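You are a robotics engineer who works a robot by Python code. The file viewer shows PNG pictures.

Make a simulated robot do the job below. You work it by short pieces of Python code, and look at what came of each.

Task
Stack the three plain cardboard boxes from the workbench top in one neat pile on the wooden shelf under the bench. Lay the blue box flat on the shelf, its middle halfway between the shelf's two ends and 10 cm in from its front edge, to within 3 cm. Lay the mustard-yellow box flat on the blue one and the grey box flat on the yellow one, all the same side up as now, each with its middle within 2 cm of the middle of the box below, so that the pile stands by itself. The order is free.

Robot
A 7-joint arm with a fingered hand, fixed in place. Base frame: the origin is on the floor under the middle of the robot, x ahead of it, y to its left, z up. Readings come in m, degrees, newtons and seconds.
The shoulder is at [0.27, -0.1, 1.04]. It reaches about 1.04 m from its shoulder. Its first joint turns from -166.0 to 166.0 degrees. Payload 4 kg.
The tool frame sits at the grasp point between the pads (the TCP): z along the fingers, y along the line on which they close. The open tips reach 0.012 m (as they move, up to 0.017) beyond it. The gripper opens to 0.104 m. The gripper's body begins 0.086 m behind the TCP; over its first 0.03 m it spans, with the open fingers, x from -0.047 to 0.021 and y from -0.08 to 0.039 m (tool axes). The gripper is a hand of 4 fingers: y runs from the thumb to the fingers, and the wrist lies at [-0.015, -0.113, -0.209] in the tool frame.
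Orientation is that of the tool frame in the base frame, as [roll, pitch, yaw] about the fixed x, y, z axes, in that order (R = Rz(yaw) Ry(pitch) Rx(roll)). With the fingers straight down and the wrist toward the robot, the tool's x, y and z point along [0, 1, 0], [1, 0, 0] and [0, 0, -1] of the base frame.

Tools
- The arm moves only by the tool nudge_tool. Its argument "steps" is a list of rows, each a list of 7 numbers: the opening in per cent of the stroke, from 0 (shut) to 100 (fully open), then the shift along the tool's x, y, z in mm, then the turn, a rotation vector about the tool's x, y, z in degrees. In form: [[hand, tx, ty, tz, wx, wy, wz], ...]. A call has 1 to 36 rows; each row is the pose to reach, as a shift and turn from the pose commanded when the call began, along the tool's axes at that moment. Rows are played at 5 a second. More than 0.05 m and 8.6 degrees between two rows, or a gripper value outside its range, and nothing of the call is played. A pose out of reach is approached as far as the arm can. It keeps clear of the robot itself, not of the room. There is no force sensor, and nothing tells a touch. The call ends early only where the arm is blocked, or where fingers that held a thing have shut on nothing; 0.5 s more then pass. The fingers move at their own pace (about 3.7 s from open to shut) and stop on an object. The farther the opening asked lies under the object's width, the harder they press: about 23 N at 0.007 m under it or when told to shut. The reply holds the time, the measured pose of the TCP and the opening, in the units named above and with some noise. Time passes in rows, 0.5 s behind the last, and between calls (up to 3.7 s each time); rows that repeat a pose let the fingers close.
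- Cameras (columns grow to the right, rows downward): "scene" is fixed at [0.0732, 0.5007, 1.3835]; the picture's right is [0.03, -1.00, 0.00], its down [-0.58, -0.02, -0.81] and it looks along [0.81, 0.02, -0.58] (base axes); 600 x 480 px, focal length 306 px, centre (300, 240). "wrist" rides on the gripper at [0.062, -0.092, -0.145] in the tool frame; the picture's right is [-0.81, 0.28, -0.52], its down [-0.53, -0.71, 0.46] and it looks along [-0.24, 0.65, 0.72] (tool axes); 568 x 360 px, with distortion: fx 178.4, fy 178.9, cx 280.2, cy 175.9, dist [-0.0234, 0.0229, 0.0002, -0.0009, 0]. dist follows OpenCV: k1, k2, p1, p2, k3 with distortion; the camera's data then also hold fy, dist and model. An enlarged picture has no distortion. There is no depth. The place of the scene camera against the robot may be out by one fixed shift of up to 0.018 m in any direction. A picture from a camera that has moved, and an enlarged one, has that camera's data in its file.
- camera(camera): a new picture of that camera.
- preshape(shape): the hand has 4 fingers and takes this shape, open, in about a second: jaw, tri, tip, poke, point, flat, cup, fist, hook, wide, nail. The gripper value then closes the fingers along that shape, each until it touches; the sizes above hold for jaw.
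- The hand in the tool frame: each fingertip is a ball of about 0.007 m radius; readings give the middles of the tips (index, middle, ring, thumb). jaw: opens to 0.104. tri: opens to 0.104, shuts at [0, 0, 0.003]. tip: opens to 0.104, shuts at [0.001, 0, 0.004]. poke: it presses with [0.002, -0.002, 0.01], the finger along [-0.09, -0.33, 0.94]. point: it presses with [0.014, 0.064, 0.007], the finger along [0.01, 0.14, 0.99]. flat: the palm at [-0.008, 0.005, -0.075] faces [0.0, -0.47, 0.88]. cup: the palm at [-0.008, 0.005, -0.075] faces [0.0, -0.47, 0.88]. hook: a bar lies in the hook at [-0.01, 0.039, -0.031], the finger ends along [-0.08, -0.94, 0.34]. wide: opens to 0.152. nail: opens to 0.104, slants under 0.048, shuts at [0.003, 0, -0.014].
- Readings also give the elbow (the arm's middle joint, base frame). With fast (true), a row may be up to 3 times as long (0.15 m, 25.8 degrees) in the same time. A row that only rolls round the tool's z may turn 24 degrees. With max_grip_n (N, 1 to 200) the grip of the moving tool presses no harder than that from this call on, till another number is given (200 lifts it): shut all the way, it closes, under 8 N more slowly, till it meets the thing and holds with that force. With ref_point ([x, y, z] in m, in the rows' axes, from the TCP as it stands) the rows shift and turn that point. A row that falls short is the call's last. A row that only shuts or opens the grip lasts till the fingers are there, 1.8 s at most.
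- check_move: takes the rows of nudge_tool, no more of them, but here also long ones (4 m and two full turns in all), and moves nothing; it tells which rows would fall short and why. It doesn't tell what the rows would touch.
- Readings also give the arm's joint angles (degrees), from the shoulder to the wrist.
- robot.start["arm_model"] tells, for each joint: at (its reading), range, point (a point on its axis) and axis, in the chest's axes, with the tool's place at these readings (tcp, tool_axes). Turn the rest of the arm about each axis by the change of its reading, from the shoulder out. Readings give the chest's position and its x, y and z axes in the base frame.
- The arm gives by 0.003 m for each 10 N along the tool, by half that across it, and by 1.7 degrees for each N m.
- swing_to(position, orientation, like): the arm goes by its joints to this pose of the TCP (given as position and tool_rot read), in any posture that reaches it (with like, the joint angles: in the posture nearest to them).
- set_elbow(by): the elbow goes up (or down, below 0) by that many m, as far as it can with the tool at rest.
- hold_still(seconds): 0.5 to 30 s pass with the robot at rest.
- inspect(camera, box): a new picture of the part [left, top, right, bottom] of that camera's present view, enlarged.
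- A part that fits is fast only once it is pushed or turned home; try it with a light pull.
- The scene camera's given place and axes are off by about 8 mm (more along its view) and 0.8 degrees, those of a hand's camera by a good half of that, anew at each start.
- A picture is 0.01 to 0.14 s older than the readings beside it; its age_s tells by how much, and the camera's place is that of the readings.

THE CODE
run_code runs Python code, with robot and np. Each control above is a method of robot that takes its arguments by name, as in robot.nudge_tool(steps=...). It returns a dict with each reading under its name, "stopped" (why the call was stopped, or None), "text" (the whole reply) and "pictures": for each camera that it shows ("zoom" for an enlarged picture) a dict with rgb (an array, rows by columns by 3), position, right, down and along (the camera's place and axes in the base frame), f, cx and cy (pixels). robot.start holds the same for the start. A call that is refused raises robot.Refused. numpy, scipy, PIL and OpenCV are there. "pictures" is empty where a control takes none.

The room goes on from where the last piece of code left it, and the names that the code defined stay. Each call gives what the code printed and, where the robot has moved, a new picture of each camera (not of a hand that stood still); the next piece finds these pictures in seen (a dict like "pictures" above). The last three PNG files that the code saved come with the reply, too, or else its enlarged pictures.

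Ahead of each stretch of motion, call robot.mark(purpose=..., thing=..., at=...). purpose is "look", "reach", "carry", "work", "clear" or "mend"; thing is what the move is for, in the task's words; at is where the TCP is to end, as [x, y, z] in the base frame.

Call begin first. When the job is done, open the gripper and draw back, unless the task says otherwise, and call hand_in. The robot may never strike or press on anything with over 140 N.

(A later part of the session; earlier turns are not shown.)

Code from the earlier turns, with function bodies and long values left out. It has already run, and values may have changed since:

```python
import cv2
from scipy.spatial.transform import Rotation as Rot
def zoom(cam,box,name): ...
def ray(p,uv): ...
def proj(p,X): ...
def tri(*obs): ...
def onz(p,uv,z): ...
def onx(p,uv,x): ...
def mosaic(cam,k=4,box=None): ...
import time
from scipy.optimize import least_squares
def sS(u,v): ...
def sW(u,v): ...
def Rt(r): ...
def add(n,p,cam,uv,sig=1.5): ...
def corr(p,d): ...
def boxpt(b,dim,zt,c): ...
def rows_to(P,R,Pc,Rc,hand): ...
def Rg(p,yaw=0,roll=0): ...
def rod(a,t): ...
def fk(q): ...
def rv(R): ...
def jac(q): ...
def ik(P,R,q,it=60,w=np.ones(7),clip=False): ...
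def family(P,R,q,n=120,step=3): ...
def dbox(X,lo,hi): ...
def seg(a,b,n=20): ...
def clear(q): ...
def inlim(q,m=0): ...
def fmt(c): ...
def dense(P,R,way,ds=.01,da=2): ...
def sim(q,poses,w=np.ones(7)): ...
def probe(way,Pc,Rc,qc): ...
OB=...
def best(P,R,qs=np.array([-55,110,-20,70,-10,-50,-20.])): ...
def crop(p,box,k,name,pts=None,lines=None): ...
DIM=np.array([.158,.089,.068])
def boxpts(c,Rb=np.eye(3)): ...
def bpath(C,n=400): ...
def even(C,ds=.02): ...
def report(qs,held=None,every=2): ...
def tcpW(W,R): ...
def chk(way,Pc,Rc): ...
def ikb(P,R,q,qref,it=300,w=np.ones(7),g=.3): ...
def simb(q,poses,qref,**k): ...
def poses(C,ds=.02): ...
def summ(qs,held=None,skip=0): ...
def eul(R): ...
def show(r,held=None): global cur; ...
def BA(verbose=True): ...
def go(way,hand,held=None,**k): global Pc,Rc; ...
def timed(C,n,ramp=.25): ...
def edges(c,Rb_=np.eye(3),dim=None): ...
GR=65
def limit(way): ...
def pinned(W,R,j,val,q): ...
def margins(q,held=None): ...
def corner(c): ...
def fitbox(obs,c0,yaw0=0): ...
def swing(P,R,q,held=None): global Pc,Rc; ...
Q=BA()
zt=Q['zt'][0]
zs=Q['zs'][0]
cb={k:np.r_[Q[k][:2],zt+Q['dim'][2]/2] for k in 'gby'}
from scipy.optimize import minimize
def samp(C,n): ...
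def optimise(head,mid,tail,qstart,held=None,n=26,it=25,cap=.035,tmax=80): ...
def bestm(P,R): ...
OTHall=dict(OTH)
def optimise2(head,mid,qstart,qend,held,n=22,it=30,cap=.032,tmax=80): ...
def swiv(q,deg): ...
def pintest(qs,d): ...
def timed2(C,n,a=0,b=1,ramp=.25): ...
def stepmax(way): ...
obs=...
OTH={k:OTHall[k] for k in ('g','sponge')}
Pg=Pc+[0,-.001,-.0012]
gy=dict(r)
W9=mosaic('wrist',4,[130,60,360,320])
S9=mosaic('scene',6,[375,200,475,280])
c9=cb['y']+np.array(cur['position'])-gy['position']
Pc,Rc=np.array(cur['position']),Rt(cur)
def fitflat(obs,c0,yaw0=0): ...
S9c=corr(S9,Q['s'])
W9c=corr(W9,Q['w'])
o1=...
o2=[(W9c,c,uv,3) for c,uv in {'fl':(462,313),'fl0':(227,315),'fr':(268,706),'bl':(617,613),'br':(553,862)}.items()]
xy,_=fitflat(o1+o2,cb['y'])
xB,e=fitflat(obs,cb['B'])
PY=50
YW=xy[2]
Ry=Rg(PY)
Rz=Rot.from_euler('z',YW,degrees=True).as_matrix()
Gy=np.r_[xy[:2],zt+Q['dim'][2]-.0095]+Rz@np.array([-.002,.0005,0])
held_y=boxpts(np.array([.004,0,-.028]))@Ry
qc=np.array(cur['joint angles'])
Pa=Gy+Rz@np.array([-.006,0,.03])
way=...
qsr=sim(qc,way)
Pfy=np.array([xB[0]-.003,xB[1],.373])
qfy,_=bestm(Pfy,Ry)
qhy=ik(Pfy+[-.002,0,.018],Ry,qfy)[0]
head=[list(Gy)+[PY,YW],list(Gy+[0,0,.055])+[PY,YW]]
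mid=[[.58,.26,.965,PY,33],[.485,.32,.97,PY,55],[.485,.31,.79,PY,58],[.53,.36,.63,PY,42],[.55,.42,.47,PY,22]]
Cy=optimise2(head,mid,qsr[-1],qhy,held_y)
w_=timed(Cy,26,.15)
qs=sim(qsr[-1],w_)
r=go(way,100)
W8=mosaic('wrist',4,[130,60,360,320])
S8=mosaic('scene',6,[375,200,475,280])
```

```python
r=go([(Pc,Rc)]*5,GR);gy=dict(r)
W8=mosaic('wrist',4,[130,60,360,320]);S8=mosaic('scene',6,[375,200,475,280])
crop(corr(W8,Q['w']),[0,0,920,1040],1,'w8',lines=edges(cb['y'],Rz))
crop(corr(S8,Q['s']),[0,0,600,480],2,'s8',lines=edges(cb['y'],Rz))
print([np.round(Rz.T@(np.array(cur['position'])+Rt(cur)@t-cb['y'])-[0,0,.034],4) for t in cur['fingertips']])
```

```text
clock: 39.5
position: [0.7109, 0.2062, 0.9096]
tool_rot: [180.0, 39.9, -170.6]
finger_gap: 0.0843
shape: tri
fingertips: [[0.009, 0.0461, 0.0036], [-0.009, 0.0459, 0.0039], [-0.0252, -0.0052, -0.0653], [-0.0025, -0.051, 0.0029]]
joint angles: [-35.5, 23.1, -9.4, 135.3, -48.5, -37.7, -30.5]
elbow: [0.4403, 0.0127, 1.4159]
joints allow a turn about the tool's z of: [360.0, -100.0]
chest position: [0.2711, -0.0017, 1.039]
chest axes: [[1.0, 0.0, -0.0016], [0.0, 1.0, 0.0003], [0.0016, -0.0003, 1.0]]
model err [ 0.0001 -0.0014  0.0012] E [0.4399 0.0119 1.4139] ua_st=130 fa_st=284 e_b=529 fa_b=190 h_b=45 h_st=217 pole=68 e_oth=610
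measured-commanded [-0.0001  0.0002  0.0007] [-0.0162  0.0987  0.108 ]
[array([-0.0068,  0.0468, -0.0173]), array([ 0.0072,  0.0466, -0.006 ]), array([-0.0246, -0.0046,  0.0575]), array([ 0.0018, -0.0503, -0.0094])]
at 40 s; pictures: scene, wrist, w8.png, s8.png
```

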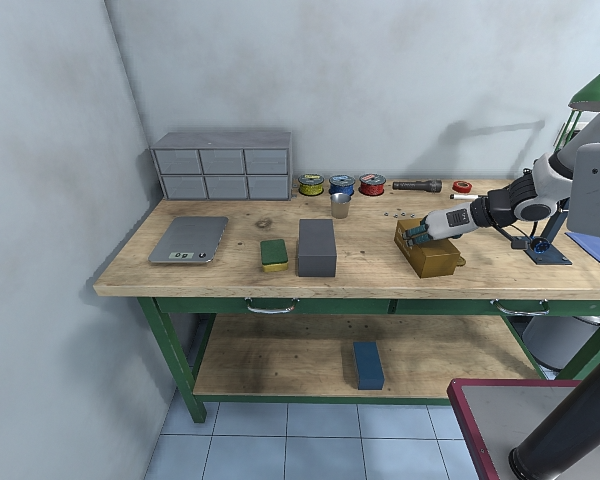

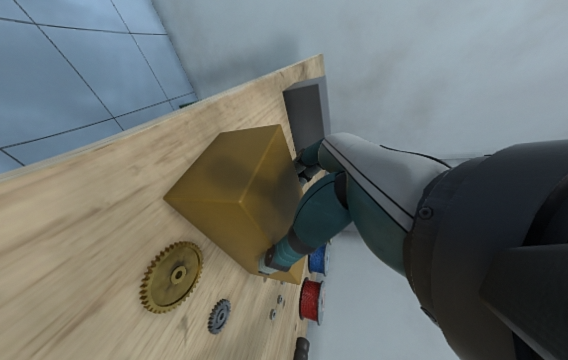

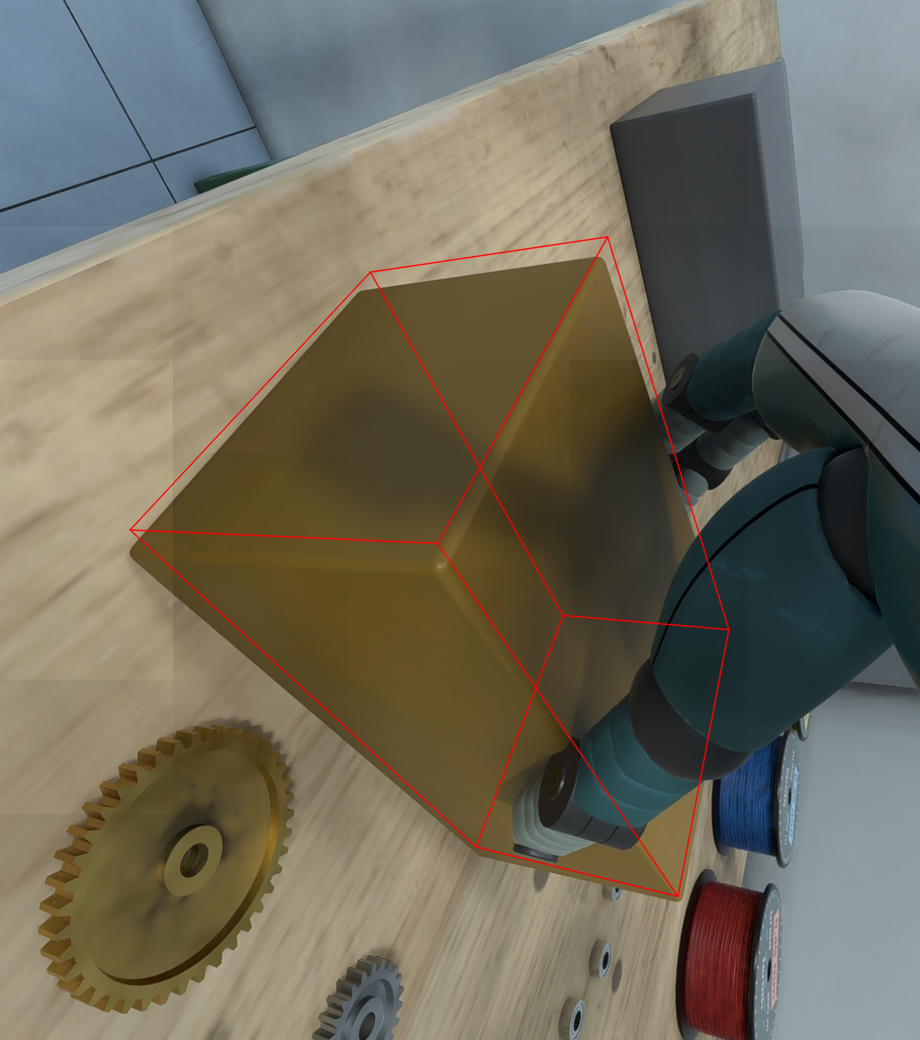

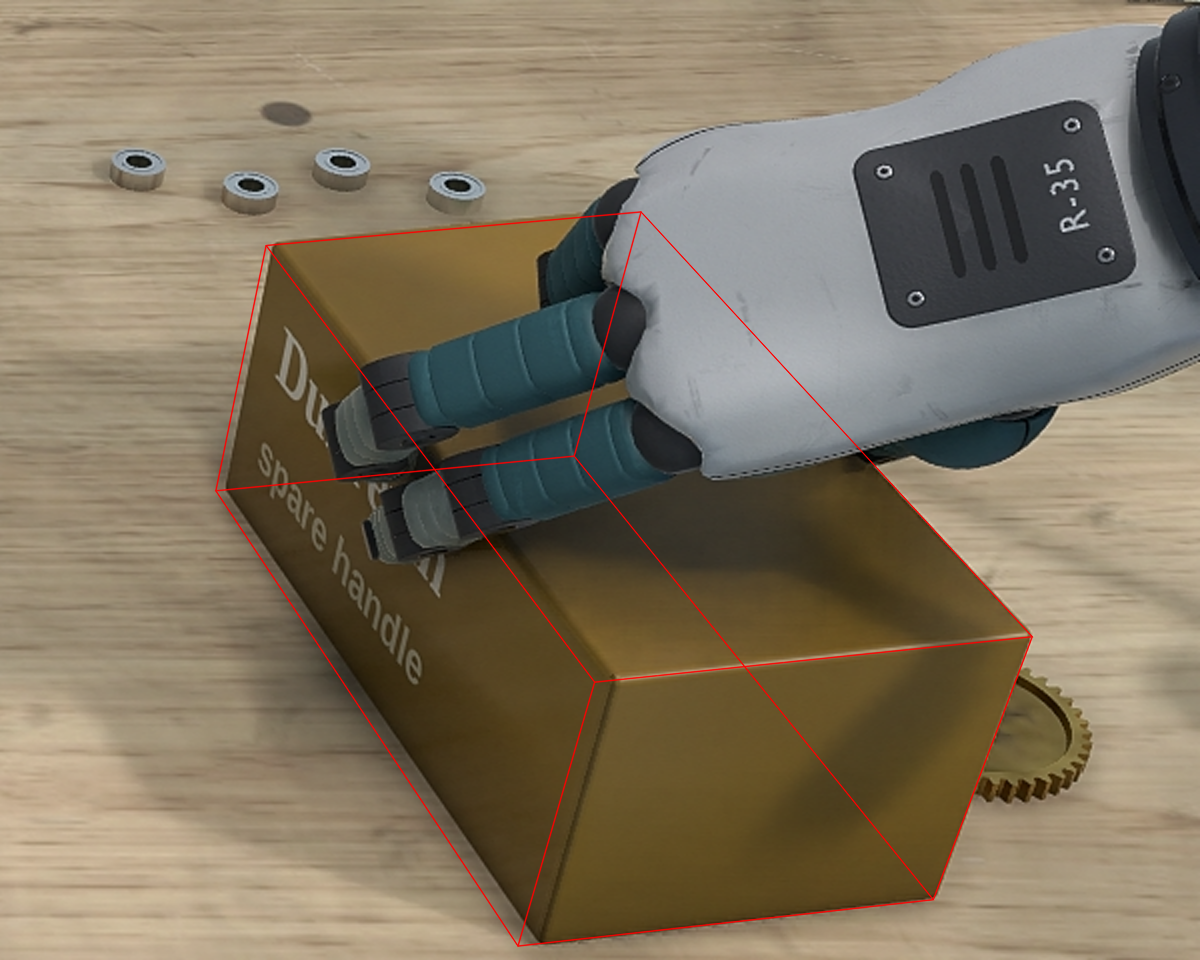

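```python
robot.mark(purpose='carry',thing='mustard-yellow box',at=list(map(float,Pfy)))
Pg=Pc.copy()
r=go([(Pg+d,Rc) for d in np.array([[0,0,.002],[0,0,.008],[0,0,.017],[-.002,0,.026],[-.004,.001,.031]])],GR,held_y)
W9=mosaic('wrist',4,[130,60,360,320]);S9=mosaic('scene',6,[375,200,475,280])
c9=cb['y']+np.array(cur['position'])-gy['position']+[0,-.002,0]
crop(corr(W9,Q['w']),[0,0,920,1040],1,'w9',lines=edges(c9,Rz))
crop(corr(S9,Q['s']),[0,0,600,480],2,'s9',lines=edges(c9,Rz))
```

```text
clock: 41.0
position: [0.706, 0.2073, 0.9401]
tool_rot: [179.8, 40.1, -170.8]
finger_gap: 0.0848
shape: tri
fingertips: [[0.009, 0.0461, 0.0036], [-0.009, 0.0459, 0.0039], [-0.025, -0.0038, -0.0664], [-0.0001, -0.0516, 0.0034]]
joint angles: [-34.8, 18.6, -8.1, 135.1, -52.6, -34.0, -25.6]
elbow: [0.4151, -0.0052, 1.431]
joints allow a turn about the tool's z of: [360.0, -100.0]
chest position: [0.2712, -0.0016, 1.039]
chest axes: [[1.0, 0.0, -0.0016], [0.0, 1.0, 0.0002], [0.0016, -0.0002, 1.0]]
model err [ 0.0011 -0.0015  0.0006] E [ 0.4162 -0.0064  1.4286] ua_st=130 fa_st=303 e_b=548 fa_b=220 h_b=75 h_st=231 pole=76 box_b=28 box_st=254 others=172 e_oth=640
measured-commanded [-0.001   0.0003  0.0002] [ 0.1672 -0.0741  0.0367]
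at 41 s; pictures: scene, wrist, w9.png, s9.png
```

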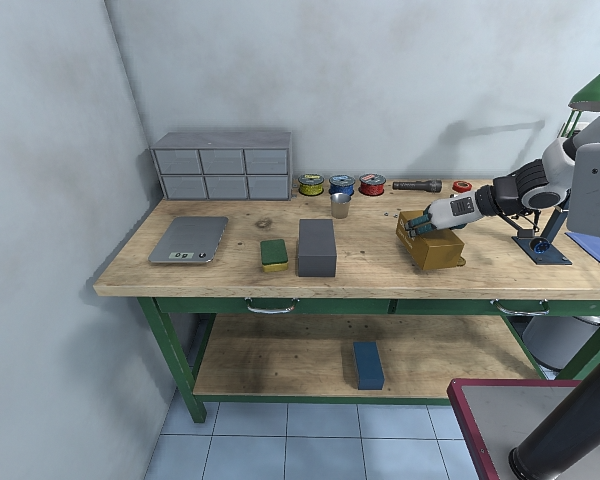

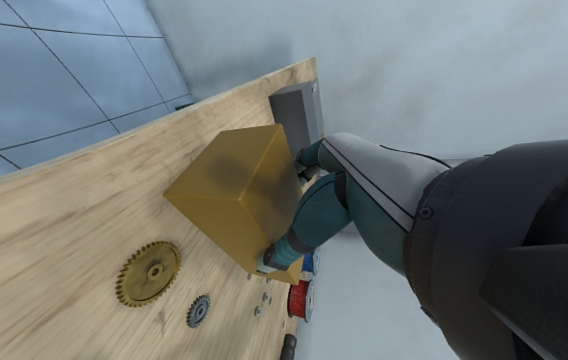

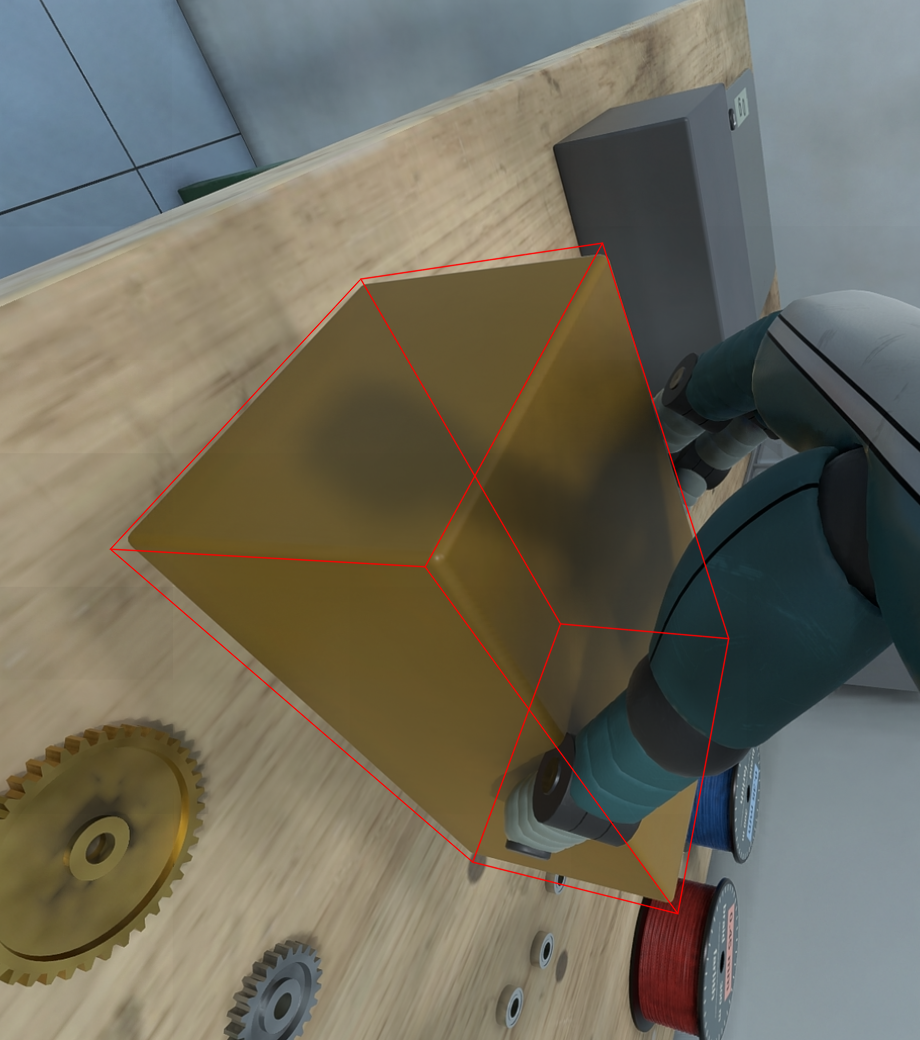

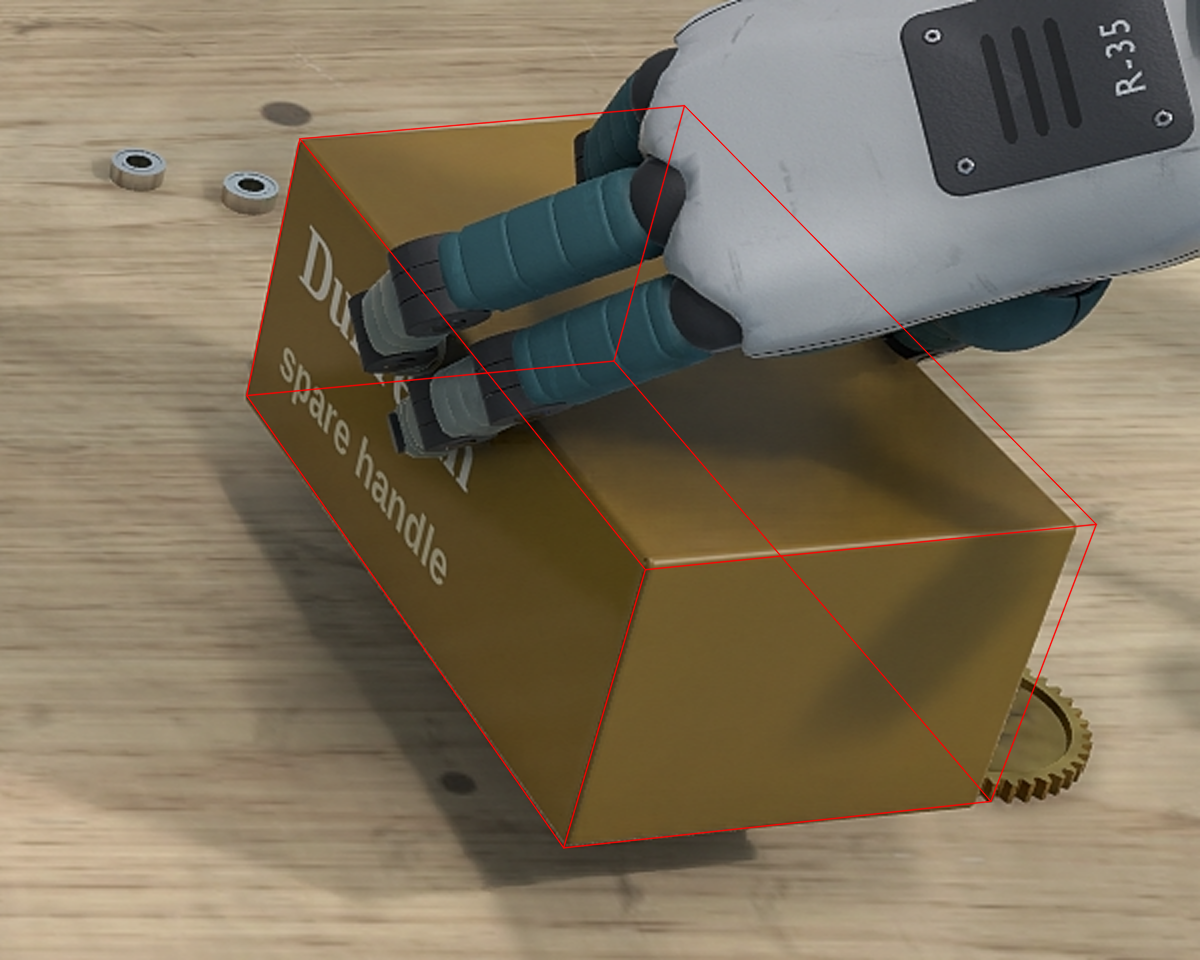

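```python
qc=np.array(cur['joint angles'])
cb['B']=np.r_[xB[:2],zs+.034];OTH['B']=(cb['B']-DIM/2,cb['B']+DIM/2)
Rfy=Rg(PY,0.4);Pfy=np.array([xB[0]-.002,xB[1],.3735]);Phy=Pfy+[-.003,0,.022]
F=family(Phy,Rfy,qhy,8,1);qhy=max(F,key=lambda q:min(margins(q)['fa_b'],margins(ik(Pfy,Rfy,q)[0])['ua_st']+.008));print(summ([qhy]),summ([ik(Pfy,Rfy,qhy)[0]]),sep='\n')
head=[list(Pc)+[PY,YW],list(Pc+[-.03,.012,.015])+[PY,YW+5]]
mid=Cy[2:].copy();mid[0,2]=.955
Cy=optimise2(head,mid,qc,qhy,held_y);Cy[2,2]=max(Cy[2,2],.955);print(np.round(Cy,3))
way=timed(Cy,29,.15);qs=sim(qc,way);print(stepmax(way),qs[:,3].max(),summ(qs,held_y));report([qs[-1]+(qhy-qs[-1])*t for t in np.linspace(0,1,9)],held_y,1)
print(chk(way,Pc,Rc));pintest(qs,4)
print(chk([(P-[.015,0,0],R) for P,R in way],Pc,Rc))
```

```text
ua_st=28 fa_st=34 e_b=73 fa_b=27 h_b=71 h_st=207 pole=92 e_oth=185
ua_st=18 fa_st=29 e_b=67 fa_b=34 h_b=93 h_st=210 pole=97 e_oth=191
margin 32.0 t 17.98171377182007
[[ 0.707  0.207  0.94  50.     9.292]
 [ 0.677  0.219  0.955 50.    14.292]
 [ 0.597  0.252  0.955 50.    35.635]
 [ 0.485  0.301  0.97  50.    55.477]
 [ 0.48   0.306  0.793 50.    58.587]
 [ 0.542  0.367  0.636 50.    37.314]
 [ 0.541  0.44   0.478 50.    12.098]]
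(np.float64(0.029463896851419202), np.float64(7.024361174352911)) 142.09687678976795 ua_st=121 fa_st=62 e_b=135 fa_b=48 h_b=38 h_st=32 pole=31 box_b=28 box_st=32 others=88 e_oth=186
[0.541 0.44  0.478] [-59  87   8  98   4 -57 -64] E [0.486 0.267 1.022] ua_st=121 fa_st=62 e_b=135 fa_b=66 h_b=158 h_st=32 pole=101 box_b=202 box_st=156 others=148 e_oth=186
[0.57  0.414 0.455] [-60  89   3  96   3 -57 -58] E [0.483 0.267 1.004] ua_st=111 fa_st=67 e_b=121 fa_b=57 h_b=144 h_st=47 pole=100 box_b=223 box_st=159 others=105 e_oth=182
[0.599 0.388 0.437] [-60  92  -2  94   3 -57 -52] E [0.481 0.267 0.986] ua_st=100 fa_st=73 e_b=109 fa_b=49 h_b=130 h_st=66 pole=99 box_b=242 box_st=171 others=70 e_oth=178
[0.627 0.363 0.422] [-61  94  -7  92   2 -58 -46] E [0.478 0.265 0.969] ua_st=88 fa_st=74 e_b=99 fa_b=41 h_b=116 h_st=90 pole=98 box_b=256 box_st=189 others=47 e_oth=177
[0.654 0.34  0.41 ] [-62  97 -12  91   1 -58 -40] E [0.475 0.263 0.952] ua_st=76 fa_st=70 e_b=90 fa_b=34 h_b=104 h_st=114 pole=97 box_b=267 box_st=211 others=35 e_oth=176
[0.681 0.319 0.403] [-63  99 -17  89   0 -58 -34] E [0.471 0.261 0.936] ua_st=63 fa_st=59 e_b=83 fa_b=30 h_b=94 h_st=138 pole=96 box_b=275 box_st=235 others=27 e_oth=176
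[0.706 0.301 0.398] [-63 101 -22  87   0 -58 -28] E [0.468 0.258 0.92 ] ua_st=51 fa_st=51 e_b=77 fa_b=28 h_b=85 h_st=162 pole=94 box_b=280 box_st=260 others=22 e_oth=178
[0.73  0.285 0.396] [-64 104 -27  86  -1 -58 -21] E [0.464 0.255 0.905] ua_st=39 fa_st=43 e_b=74 fa_b=27 h_b=77 h_st=185 pole=93 box_b=282 box_st=283 others=20 e_oth=181
[0.753 0.273 0.396] [-65 106 -32  84  -2 -59 -15] E [0.46  0.251 0.89 ] ua_st=28 fa_st=34 e_b=73 fa_b=27 h_b=71 h_st=207 pole=92 box_b=283 box_st=305 others=20 e_oth=185
every row is in reach
4 slope -0.26 min [20 53] every row is in reach 
every row is in reach
at 41 s; pictures: scene, wrist
```

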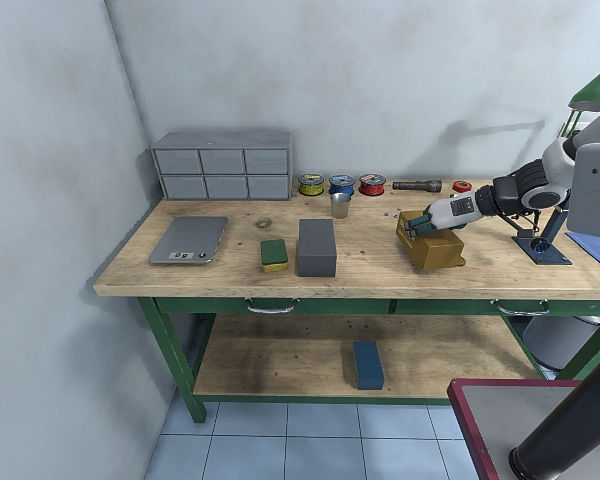

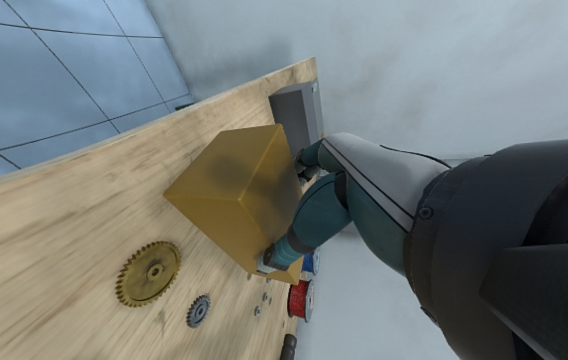

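```python
def ymask(rgb):
    h=cv2.cvtColor(rgb,cv2.COLOR_RGB2HSV)[115:275,150:290];return (h[...,0]>12)&(h[...,0]<40)&(h[...,1]>125)
r=go(way,GR,held_y);q_=np.array(r['joint angles']);print('min-norm',np.round(qs[-1],1))
sw=[q_+(qhy-q_)*t for t in np.linspace(0,1,15)];print(summ(sw,held_y))
ok=r['stopped'] is None and abs(r['finger_gap']-.0848)<.002 and min(min(margins(q,held_y).values()) for q in sw)>.017
if ok: swing(Phy,Rfy,qhy,held_y)
W10=mosaic('wrist',4,[40,60,340,340]);S10=mosaic('scene',6,[320,310,420,390])
c10=np.array(cur['position'])+[.002,0,-.026]
crop(corr(W10,Q['w']),[0,0,1200,1120],1,'w10',lines=edges(cb['B'],Rot.from_euler('z',xB[2],degrees=True).as_matrix()))
crop(corr(S10,Q['s']),[0,0,600,480],2,'s10',lines=edges(c10))
```

```text
clock: 47.3
position: [0.5398, 0.4394, 0.4773]
tool_rot: [-179.8, 40.0, -167.4]
finger_gap: 0.0841
shape: tri
fingertips: [[0.0088, 0.0447, 0.003], [-0.0086, 0.0447, 0.0036], [-0.025, -0.0038, -0.0664], [-0.0011, -0.0525, 0.0029]]
joint angles: [-59.3, 86.8, 7.6, 97.9, 3.5, -56.8, -63.7]
elbow: [0.4843, 0.2696, 1.0258]
joints allow a turn about the tool's z of: [120.0, -200.0]
chest position: [0.2712, 0.0015, 1.0386]
chest axes: [[1.0, 0.0, -0.0016], [0.0, 1.0, -0.0008], [0.0016, 0.0008, 1.0]]
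model err [ 0.0014 -0.0014  0.0009] E [0.484  0.2682 1.0235] ua_st=122 fa_st=62 e_b=137 fa_b=67 h_b=156 h_st=32 pole=100 box_b=201 box_st=154 others=147 e_oth=187
measured-commanded [-0.0008 -0.001  -0.0006] [-0.1497 -0.0328  0.3737]
min-norm [-59.   87.    8.3  97.5   3.9 -57.  -64.4]
ua_st=28 fa_st=34 e_b=73 fa_b=26 h_b=71 h_st=32 pole=92 box_b=201 box_st=154 others=20 e_oth=176
clock: 48.9
position: [0.7526, 0.2717, 0.3949]
tool_rot: [-179.7, 39.8, -179.4]
finger_gap: 0.0841
shape: tri
fingertips: [[0.0088, 0.0447, 0.003], [-0.0086, 0.0447, 0.0036], [-0.025, -0.0038, -0.0664], [-0.0011, -0.0525, 0.0029]]
joint angles: [-65.0, 106.0, -32.1, 84.3, -2.0, -58.7, -14.7]
elbow: [0.4577, 0.2522, 0.8887]
chest position: [0.2713, 0.0013, 1.0385]
chest axes: [[1.0, 0.0001, -0.0017], [-0.0001, 1.0, -0.0005], [0.0017, 0.0005, 1.0]]
model err [ 0.0011 -0.0007  0.0017] E [0.4589 0.2515 0.89  ] ua_st=27 fa_st=34 e_b=74 fa_b=27 h_b=69 h_st=208 pole=91 box_b=281 box_st=306 others=21 e_oth=185
measured-commanded [-0.     -0.0014 -0.0006] joint diff 0.66
at 49 s; pictures: scene, wrist, w10.png, s10.png
```

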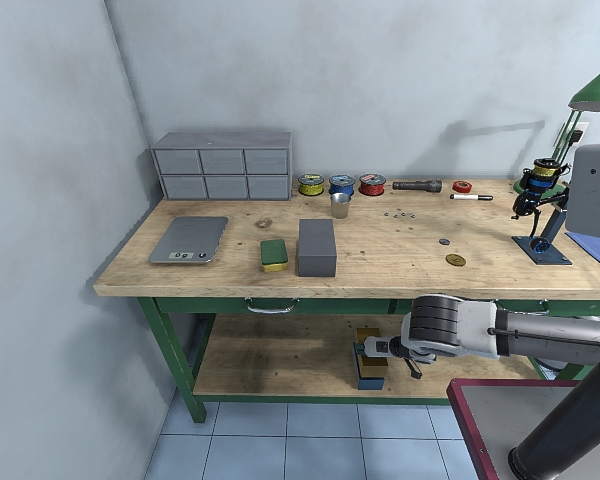

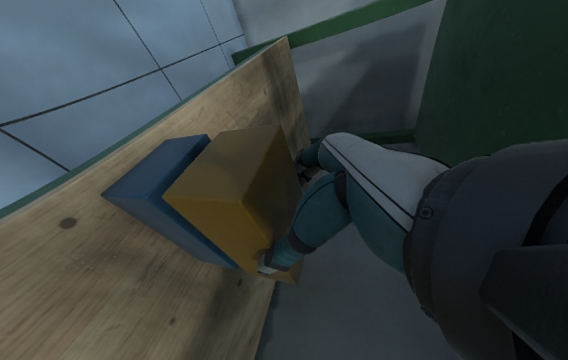

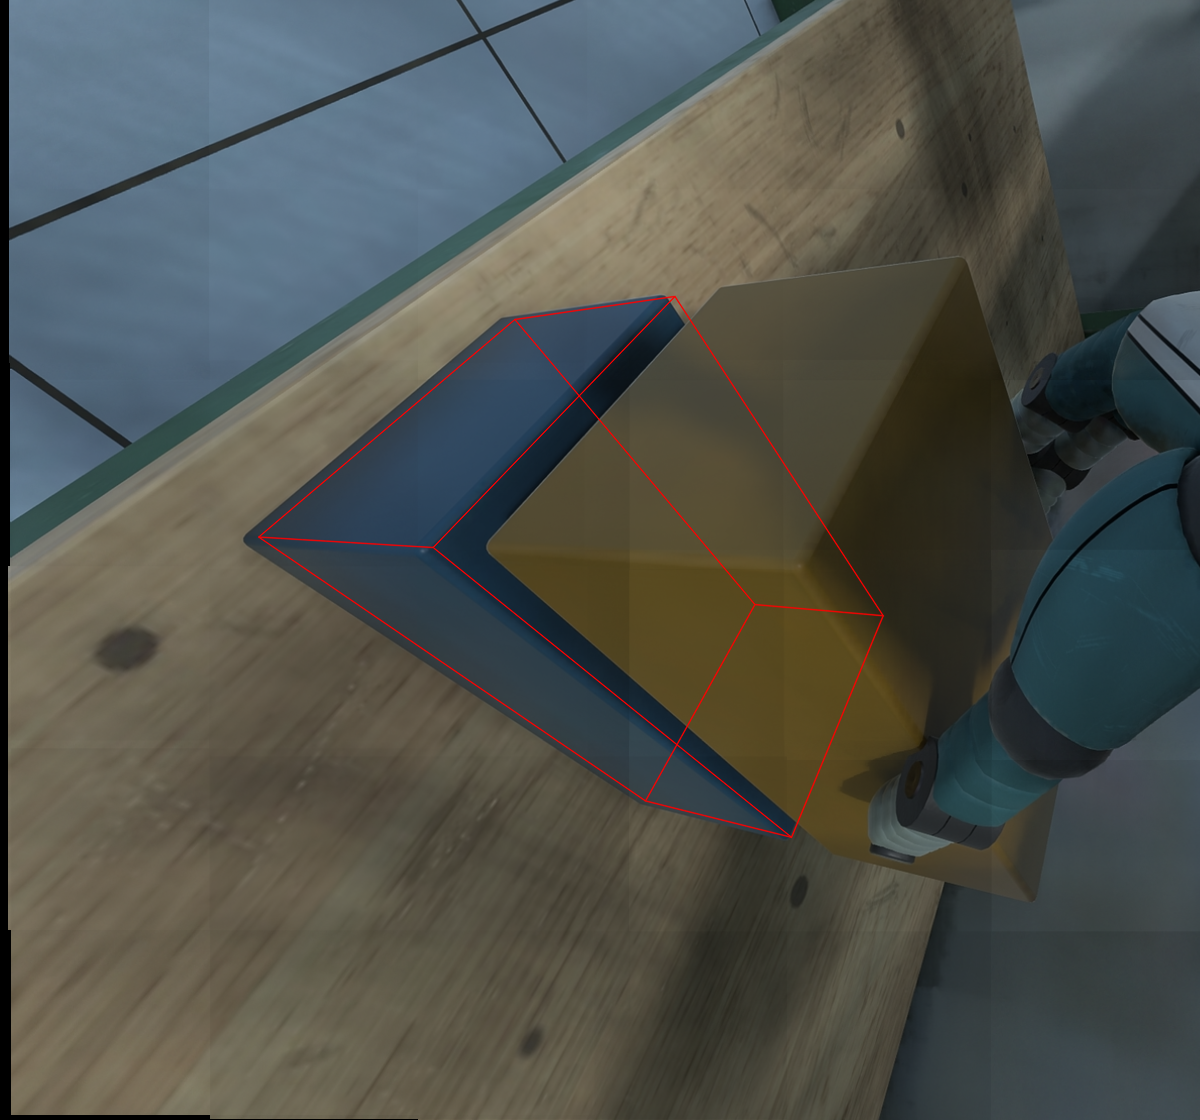

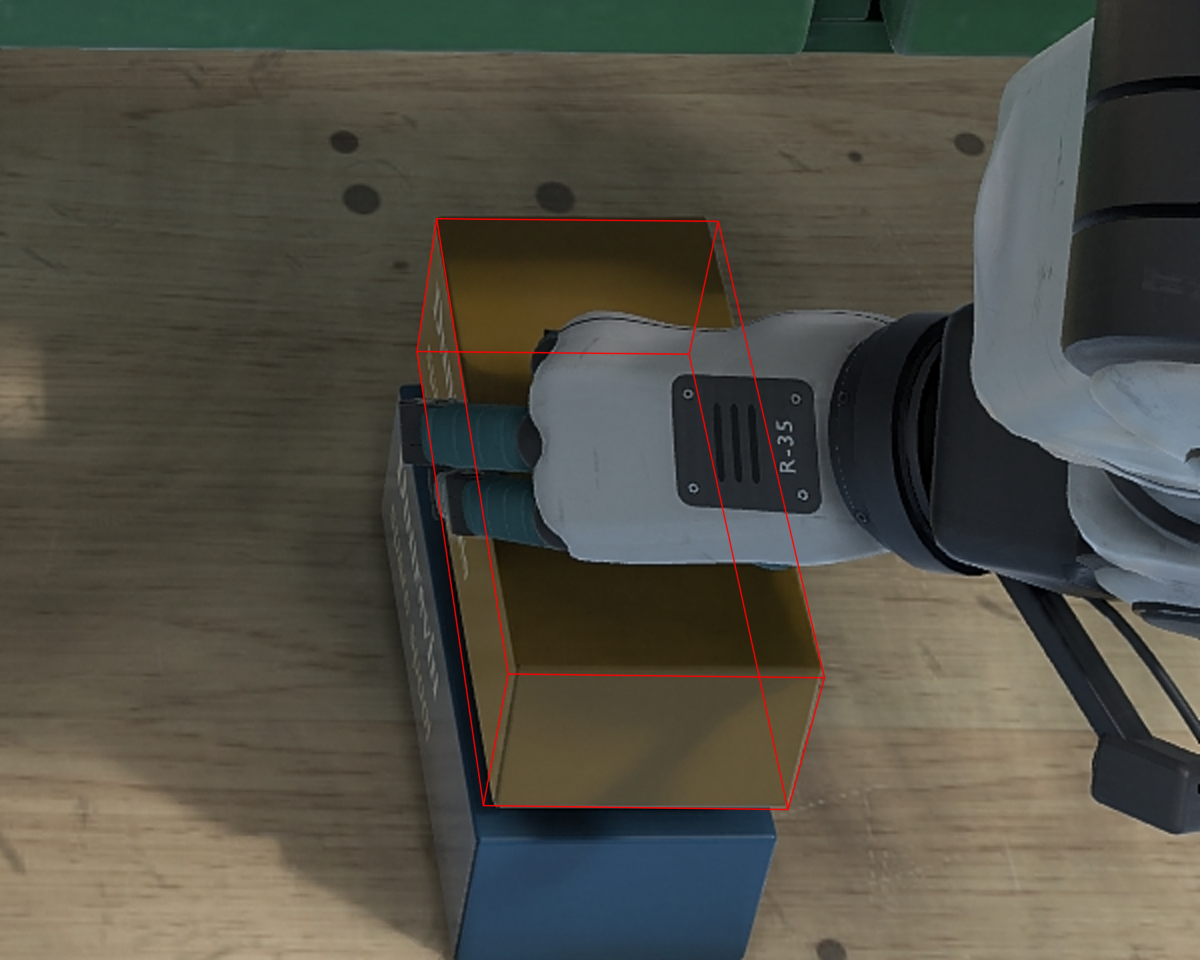

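```python
def fitbox2(obs,c0,yaw0=0,dw=0):
    def f(x):
        R=Rot.from_euler('xyz',x[3:],degrees=True).as_matrix()
        return np.concatenate([(proj(p,x[:3]+R@(corner(c)*[1,1+dw/.089,1]))[0]-np.array(uv)-.5)/sg for p,c,uv,sg in obs])
    so=least_squares(f,np.r_[c0,0,0,yaw0],x_scale=[.001]*3+[1]*3);return so.x,np.abs(so.fun).max()
Wc_=corr(W10,Q['w'])
xb,e1=fitbox2([(Wc_,c,uv,3) for c,uv in {'fl':(666,294),'fl0':(502,317),'fr0':(241,539),'fr':(424,551),'br0':(642,804),'br':(790,839)}.items()],cb['B'])
xyl,e2=fitbox2([(Wc_,c,uv,3) for c,uv in {'fl':(965,254),'fl0':(720,287),'fr0':(483,547),'fr':(799,567),'br0':(832,852),'br':(1034,903)}.items()],c10,0,-.003)
print(xb,e1);print(xyl,e2);print(xb-xyl+[0,0,Q['dim'][2],0,0,0])
```

```text
[ 0.7554  0.2711  0.2797 -0.811   0.3277  1.3594] 0.7624240779921365
[ 0.7544  0.2695  0.368  -0.4254  1.1544  0.7873] 0.6638260906032277
[ 0.001   0.0016 -0.0203 -0.3856 -0.8267  0.5721]
at 49 s; pictures: none, as the robot has not moved
```

```python
qc=np.array(cur['joint angles'])
way=[(Pc+np.array([.0015,.0015,-.021])*t,Rg(50-.6*t,.4+.4*t)) for t in (.15,.45,.72,.9,1)]
qs=sim(qc,way);print(summ(qs),chk(way,Pc,Rc))
assert margins(qs[-1])['ua_st']>.012
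r=go(way,GR);print('min-norm',np.round(qs[-1],1))
W11=mosaic('wrist',4,[70,80,340,320]);crop(corr(W11,Q['w']),[0,0,1080,960],1,'w11')
def optimise3(head,mid,tail,qstart,held=None,qend=None,n=28,it=30,cap=.032,tmax=70,lim=2):
    mid=np.array(mid,float);sc=np.array([.05,.05,.05,10,10,1]);free=np.ones(mid.shape,bool);free[:,5]=False
    if held is not None:free[:,3]=False
    def mk(x):
        d=np.zeros(mid.shape);d[free]=x[:-1];return np.vstack([head,mid+d*sc]+([tail] if tail else []))
    me=margins(qend,held) if qend is not None else None
    def cons(x):
        X=samp(mk(x),n)[1:];q=qstart;out=[];m=x[-1]*.01
        for i,a in enumerate(X):
            q,e=ik(a[:3],Rg(*a[3:]),q,2)
            if i>=2 and (not tail or i<n-4): out+=[(v-m)/.01 for v in margins(q,held).values()]+[(142-q[3])/3,(-q[5]-13)/3]
        if me:
            for t in np.linspace(.12,.88,7):out+=[(v-min(m,me[k]))/.01 for k,v in margins(q+(qend-q)*t,held).items()]
        return np.array(out)
    def obj(x):
        C=mk(x);X=samp(C,40)[:,:3]
        if me:X=np.vstack([X,fk(qend)[0]])
        return -x[-1]*2+6*np.linalg.norm(np.diff(X,axis=0),axis=1).sum()+4e-4*((np.diff(C[:,3:],axis=0)**2).sum()+.5*C[-1,4]**2)+3*(np.diff(C[:,:3],axis=0)**2).sum()
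    t0=time.time();last=[None]
    def cbk(x):
        last[0]=x.copy()
        if time.time()-t0>tmax:raise TimeoutError
    try:minimize(obj,np.zeros(free.sum()+1),constraints=[dict(type='ineq',fun=cons)],bounds=[(-lim,lim)]*free.sum()+[(-10,cap*100)],method='SLSQP',options=dict(maxiter=it,eps=1e-3),callback=cbk)
    except TimeoutError:pass
    print('margin',last[0][-1]*10,'t',time.time()-t0);return mk(last[0])
qc=np.array(cur['joint angles']);PG,RL=42,-2.5
Gg=np.array([Q['g'][0]-.002,Q['g'][1]+.0022,zt+Q['dim'][2]-.009])
head=[list(Pc)+[49.4,.8,0],list(Pc+[-.02,0,.04])+[49.4,.8,0]]
tail=[list(Gg+[-.025,0,.058])+[PG,0,RL],list(Gg)+[PG,0,RL]]
mid=[[.665,.273,.46,48,-6,0],[.605,.272,.56,62,-10,0],[.54,.25,.675,80,0,0],[.535,.28,.81,76,5,-1],[.58,.44,.955,58,2,-2]]
OB['gbox']=(cb['g']-DIM/2,cb['g']+DIM/2-[.11,0,0])
Cr=optimise3(head,mid,tail,qc,n=30);OB.pop('gbox');print(np.round(Cr,3))
wayr=timed(Cr,35,.15);qsr=sim(qc,wayr);report(qsr,None,2);print(stepmax(wayr),summ(qsr))
```

```text
ua_st=14 fa_st=25 e_b=72 fa_b=29 h_b=75 h_st=207 pole=91 e_oth=187 every row is in reach
clock: 50.3
position: [0.7533, 0.2741, 0.3759]
tool_rot: [179.8, 40.4, -179.3]
finger_gap: 0.084
shape: tri
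fingertips: [[0.0088, 0.0447, 0.003], [-0.0086, 0.0447, 0.0036], [-0.025, -0.0038, -0.0664], [-0.002, -0.0521, 0.0033]]
joint angles: [-64.2, 108.6, -31.7, 80.2, -0.5, -57.8, -16.1]
elbow: [0.459, 0.2422, 0.8703]
joints allow a turn about the tool's z of: [320.0, -50.0]
chest position: [0.2712, 0.0011, 1.0386]
chest axes: [[1.0, 0.0, -0.0016], [0.0, 1.0, -0.0004], [0.0016, 0.0004, 1.0]]
model err [0.0018 0.0001 0.0012] E [0.4604 0.2425 0.8719] ua_st=17 fa_st=28 e_b=70 fa_b=35 h_b=91 h_st=209 pole=95 e_oth=191
measured-commanded [-0.0008 -0.0005  0.0014] [0.1495 0.202  0.0299]
min-norm [-64.5 109.  -31.9  79.8  -0.1 -57.6 -16.1]
margin 18.88803323111393 t 27.34587788581848
[[  0.754   0.275   0.374  49.4     0.8     0.   ]
 [  0.734   0.275   0.414  49.4     0.8     0.   ]
 [  0.677   0.363   0.47   46.524 -26.      0.   ]
 [  0.608   0.372   0.55   79.134 -30.      0.   ]
 [  0.499   0.35    0.74  100.    -16.017   0.   ]
 [  0.565   0.18    0.91   82.563  19.594  -1.   ]
 [  0.515   0.34    1.055  38.     22.     -2.   ]
 [  0.684   0.482   0.967  42.      0.     -2.5  ]
 [  0.709   0.482   0.909  42.      0.     -2.5  ]]
[0.752 0.275 0.379] [-65 108 -32  81   0 -58 -16] E [0.458 0.245 0.874] ua_st=17 fa_st=26 e_b=73 fa_b=36 h_b=89 h_st=206 pole=93 e_oth=191
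[0.736 0.282 0.406] [-68 104 -30  87   3 -58 -17] E [0.442 0.264 0.901] ua_st=26 fa_st=26 e_b=93 fa_b=40 h_b=70 h_st=185 pole=78 e_oth=186
[0.705 0.319 0.443] [-75  98 -27  92  18 -49 -21] E [0.396 0.296 0.946] ua_st=43 fa_st=18 e_b=153 fa_b=80 h_b=75 h_st=132 pole=42 e_oth=205
[0.663 0.361 0.486] [-79  89 -23  94  30 -36 -22] E [0.366 0.314 1.012] ua_st=106 fa_st=39 e_b=213 fa_b=92 h_b=72 h_st=99 pole=19 e_oth=236
[0.617 0.369 0.543] [-67  74 -11 106  11 -37 -10] E [0.44  0.283 1.117] ua_st=130 fa_st=93 e_b=246 fa_b=46 h_b=35 h_st=97 pole=42 e_oth=255
[0.577 0.365 0.606] [-58  64  -3 115  -4 -37  -5] E [0.484 0.236 1.191] ua_st=130 fa_st=109 e_b=297 fa_b=35 h_b=23 h_st=74 pole=22 e_oth=315
[0.54  0.357 0.67 ] [-50  55   4 123 -16 -34  -1] E [0.504 0.186 1.252] ua_st=130 fa_st=110 e_b=350 fa_b=43 h_b=23 h_st=52 pole=18 e_oth=382
[0.521 0.332 0.737] [-41  45  11 129 -30 -28   2] E [0.514 0.121 1.311] ua_st=130 fa_st=138 e_b=404 fa_b=78 h_b=18 h_st=56 pole=40 e_oth=459
[0.524 0.29  0.798] [-27  36  21 134 -49 -20   7] E [0.515 0.041 1.359] ua_st=130 fa_st=188 e_b=449 fa_b=125 h_b=24 h_st=103 pole=77 e_oth=543
[0.541 0.242 0.852] [ -5  31  39 136 -82 -12  23] E [ 0.511 -0.053  1.388] ua_st=130 fa_st=240 e_b=476 fa_b=176 h_b=40 h_st=149 pole=122 e_oth=628
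[0.551 0.222 0.921] [   3   18   44  139 -101  -17   31] E [ 0.428 -0.081  1.435] ua_st=130 fa_st=285 e_b=541 fa_b=244 h_b=66 h_st=158 pole=118 e_oth=697
[0.54  0.26  0.983] [  5   6  52 141 -74 -17   3] E [ 0.345 -0.074  1.458] ua_st=130 fa_st=300 e_b=592 fa_b=301 h_b=127 h_st=182 pole=59 e_oth=739
[0.537 0.322 1.022] [-16   5  43 139 -16 -16 -51] E [ 0.326 -0.057  1.46 ] ua_st=130 fa_st=298 e_b=600 fa_b=329 h_b=166 h_st=210 pole=17 e_oth=739
[0.573 0.385 1.023] [-37  13  27 130  23 -22 -88] E [ 0.365 -0.005  1.444] ua_st=130 fa_st=286 e_b=569 fa_b=314 h_b=160 h_st=200 pole=23 e_oth=678
[0.625 0.432 0.997] [-46  23  19 119  37 -23 -99] E [0.402 0.052 1.415] ua_st=130 fa_st=277 e_b=530 fa_b=277 h_b=128 h_st=199 pole=30 e_oth=610
[0.674 0.467 0.96 ] [ -49   32   14  109   44  -24 -103] E [0.432 0.102 1.378] ua_st=130 fa_st=275 e_b=486 fa_b=232 h_b=91 h_st=211 pole=10 e_oth=544
[0.701 0.48  0.925] [ -49   38   13  105   44  -25 -103] E [0.455 0.126 1.349] ua_st=130 fa_st=269 e_b=452 fa_b=195 h_b=56 h_st=217 pole=12 e_oth=502
[0.709 0.482 0.909] [ -48   40   14  104   42  -26 -102] E [0.466 0.132 1.338] ua_st=130 fa_st=263 e_b=438 fa_b=178 h_b=40 h_st=216 pole=15 e_oth=488
(np.float64(0.03722967998377105), np.float64(10.157898133108997)) ua_st=17 fa_st=18 e_b=73 fa_b=35 h_b=18 h_st=47 pole=10 e_oth=186
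at 50 s; pictures: scene, wrist, w11.png
```

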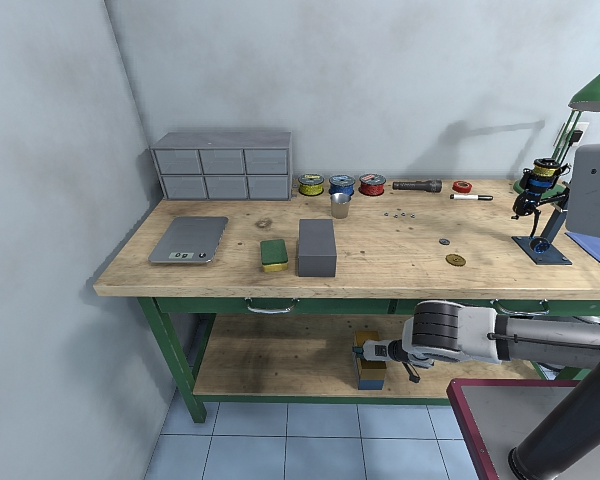

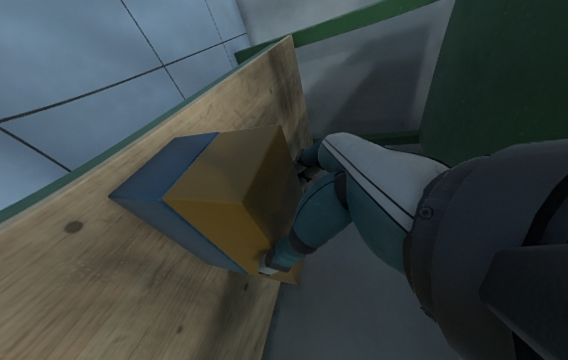

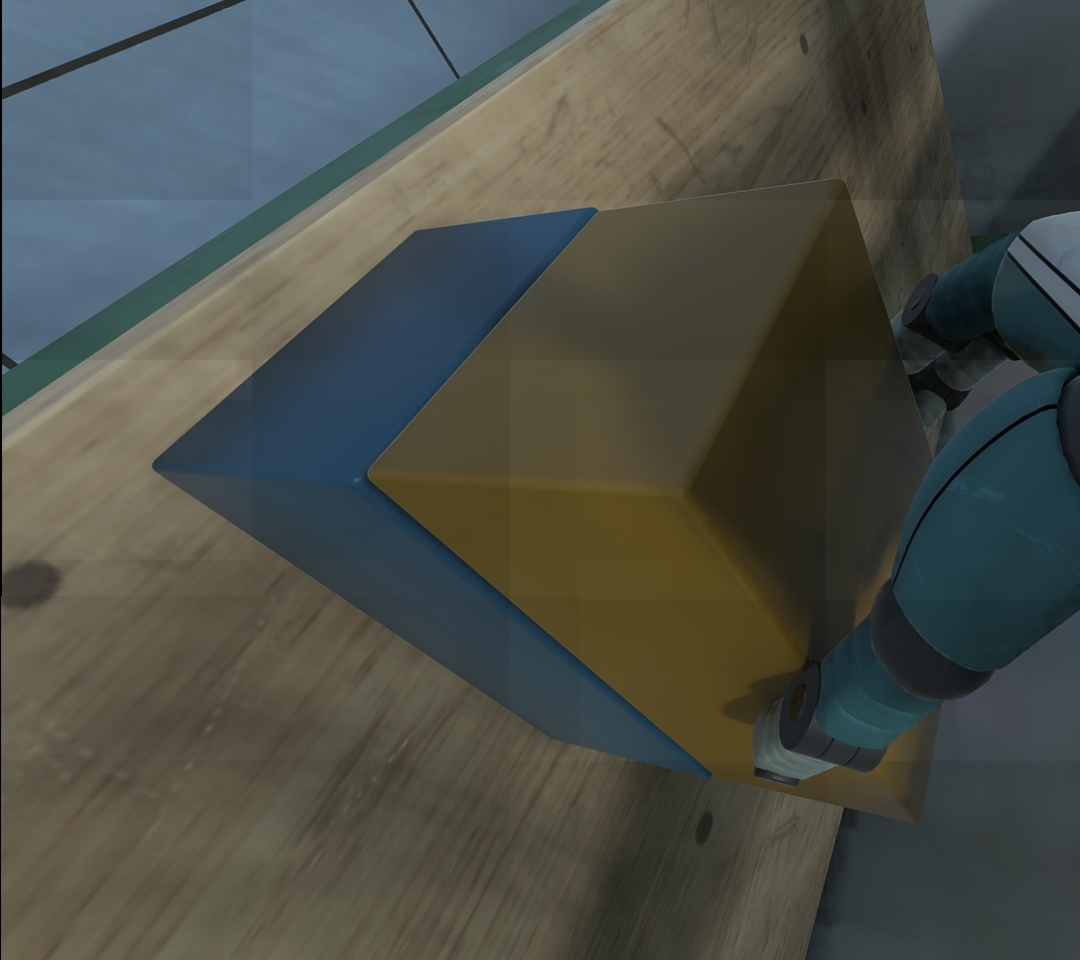

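```python
Rgg=Rg(PG,0,RL);held_g=boxpts(np.array([.003,-.002,-.027]))@Rgg
cb['Y']=cb['B']+[0,0,.068]
OTH={'sponge':OTHall['sponge'],'pile':(cb['B']-DIM/2,cb['Y']+DIM/2)}
Fg=[q for q in family(Gg,Rgg,np.array([-55,40,5,104,30,-26,-90.]),30,3) if inlim(q)]
for q in Fg[::5]:print(np.round(q),summ([q]))
Pfg=np.array([.754,.2745,.442]);Rfg=Rg(PG,.8,RL);Phg=Pfg+[-.003,0,.02]
F=family(Phg,Rfg,qhy,10,1);qhg=max(F,key=lambda q:min(margins(q)['fa_b'],margins(ik(Pfg,Rfg,q)[0])['fa_st']+.003));print(np.round(qhg),summ([qhg]),summ([ik(Pfg,Rfg,qhg)[0]]),sep='\n')
CG={}
for q3 in (20,30):
    qg=min(Fg,key=lambda q:abs(q[2]-q3))
    head=[list(Gg)+[PG,0,RL],list(Gg+[0,0,.055])+[PG,0,RL]]
    mid=[[.58,.46,.965,PG,10,RL],[.475,.43,.97,PG,30,RL],[.475,.42,.79,PG,40,RL],[.52,.42,.64,PG,32,RL],[.55,.43,.53,PG,15,RL]]
    C=optimise3(head,mid,None,qg,held_g,qhg,n=22,tmax=30);CG[q3]=(qg,C);print(np.round(C,3))
    w_=timed(C,26,.15);qs=sim(qg,w_);print(np.round(qs[-1]),summ(qs[2:],held_g));print(summ([qs[-1]+(qhg-qs[-1])*t for t in np.linspace(0,1,12)],held_g))
```

```text
[-83.  44. -34. 104.  -9. -17. -29.] ua_st=130 fa_st=263 e_b=484 fa_b=178 h_b=40 h_st=216 pole=-78 e_oth=558
[-79.  43. -29. 104.  -1. -17. -40.] ua_st=130 fa_st=263 e_b=481 fa_b=178 h_b=40 h_st=216 pole=-68 e_oth=561
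[-76.  42. -24. 104.   7. -17. -50.] ua_st=130 fa_st=263 e_b=478 fa_b=178 h_b=40 h_st=216 pole=-60 e_oth=564
[-72.  41. -18. 104.  15. -17. -61.] ua_st=130 fa_st=263 e_b=473 fa_b=178 h_b=40 h_st=216 pole=-50 e_oth=567
[-67.  40. -12. 104.  23. -19. -71.] ua_st=130 fa_st=263 e_b=468 fa_b=178 h_b=40 h_st=216 pole=-38 e_oth=570
[-62.  40.  -5. 104.  30. -20. -81.] ua_st=130 fa_st=263 e_b=461 fa_b=178 h_b=40 h_st=216 pole=-23 e_oth=572
[-56.  39.   3. 104.  36. -22. -91.] ua_st=130 fa_st=263 e_b=452 fa_b=178 h_b=40 h_st=216 pole=-6 e_oth=573
[ -50.   40.   11.  104.   41.  -25. -100.] ua_st=130 fa_st=263 e_b=442 fa_b=178 h_b=40 h_st=216 pole=10 e_oth=573
[ -43.   41.   21.  104.   45.  -29. -108.] ua_st=130 fa_st=263 e_b=428 fa_b=178 h_b=40 h_st=216 pole=29 e_oth=572
[ -36.   43.   30.  104.   47.  -33. -115.] ua_st=130 fa_st=263 e_b=411 fa_b=178 h_b=40 h_st=216 pole=48 e_oth=569
[ -30.   47.   40.  104.   49.  -37. -123.] ua_st=130 fa_st=263 e_b=391 fa_b=178 h_b=40 h_st=216 pole=65 e_oth=564
[ -24.   51.   49.  104.   50.  -43. -130.] ua_st=130 fa_st=263 e_b=365 fa_b=178 h_b=40 h_st=216 pole=82 e_oth=556
[ -19.   57.   59.  104.   49.  -48. -137.] ua_st=130 fa_st=263 e_b=334 fa_b=178 h_b=40 h_st=216 pole=100 e_oth=546
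[-70. 100. -32.  95.   4. -62. -22.]
ua_st=45 fa_st=37 e_b=116 fa_b=33 h_b=32 h_st=185 pole=68 e_oth=268
ua_st=33 fa_st=29 e_b=105 fa_b=36 h_b=47 h_st=188 pole=72 e_oth=268
margin 19.64135357406899 t 22.83478832244873
[[ 0.709  0.482  0.909 42.     0.    -2.5  ]
 [ 0.709  0.482  0.964 42.     0.    -2.5  ]
 [ 0.598  0.446  0.93  42.     9.306 -2.5  ]
 [ 0.478  0.449  0.942 42.    21.442 -2.5  ]
 [ 0.478  0.46   0.807 42.    26.362 -2.5  ]
 [ 0.524  0.467  0.74  42.    12.    -2.5  ]
 [ 0.572  0.413  0.63  42.    -5.    -2.5  ]]
[-48.  73.  26. 113.  29. -69. -87.] ua_st=130 fa_st=28 e_b=215 fa_b=102 h_b=68 h_st=18 pole=19 box_b=17 box_st=128 others=13 e_oth=356
ua_st=45 fa_st=33 e_b=115 fa_b=33 h_b=32 h_st=21 pole=66 box_b=47 box_st=162 others=19 e_oth=268
margin 17.06938799540612 t 22.817599296569824
[[ 0.709  0.482  0.909 42.     0.    -2.5  ]
 [ 0.709  0.482  0.964 42.     0.    -2.5  ]
 [ 0.586  0.459  0.948 42.     0.731 -2.5  ]
 [ 0.486  0.46   0.932 42.    12.223 -2.5  ]
 [ 0.478  0.453  0.819 42.    20.    -2.5  ]
 [ 0.54   0.457  0.695 42.    12.    -2.5  ]
 [ 0.6    0.4    0.63  42.    -5.    -2.5  ]]
[-42.  74.  28. 113.  25. -69. -91.] ua_st=130 fa_st=26 e_b=205 fa_b=73 h_b=55 h_st=17 pole=16 box_b=9 box_st=133 others=12 e_oth=366
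ua_st=45 fa_st=37 e_b=110 fa_b=24 h_b=32 h_st=35 pole=68 box_b=47 box_st=174 others=17 e_oth=268
at 50 s; pictures: none, as the robot has not moved
```

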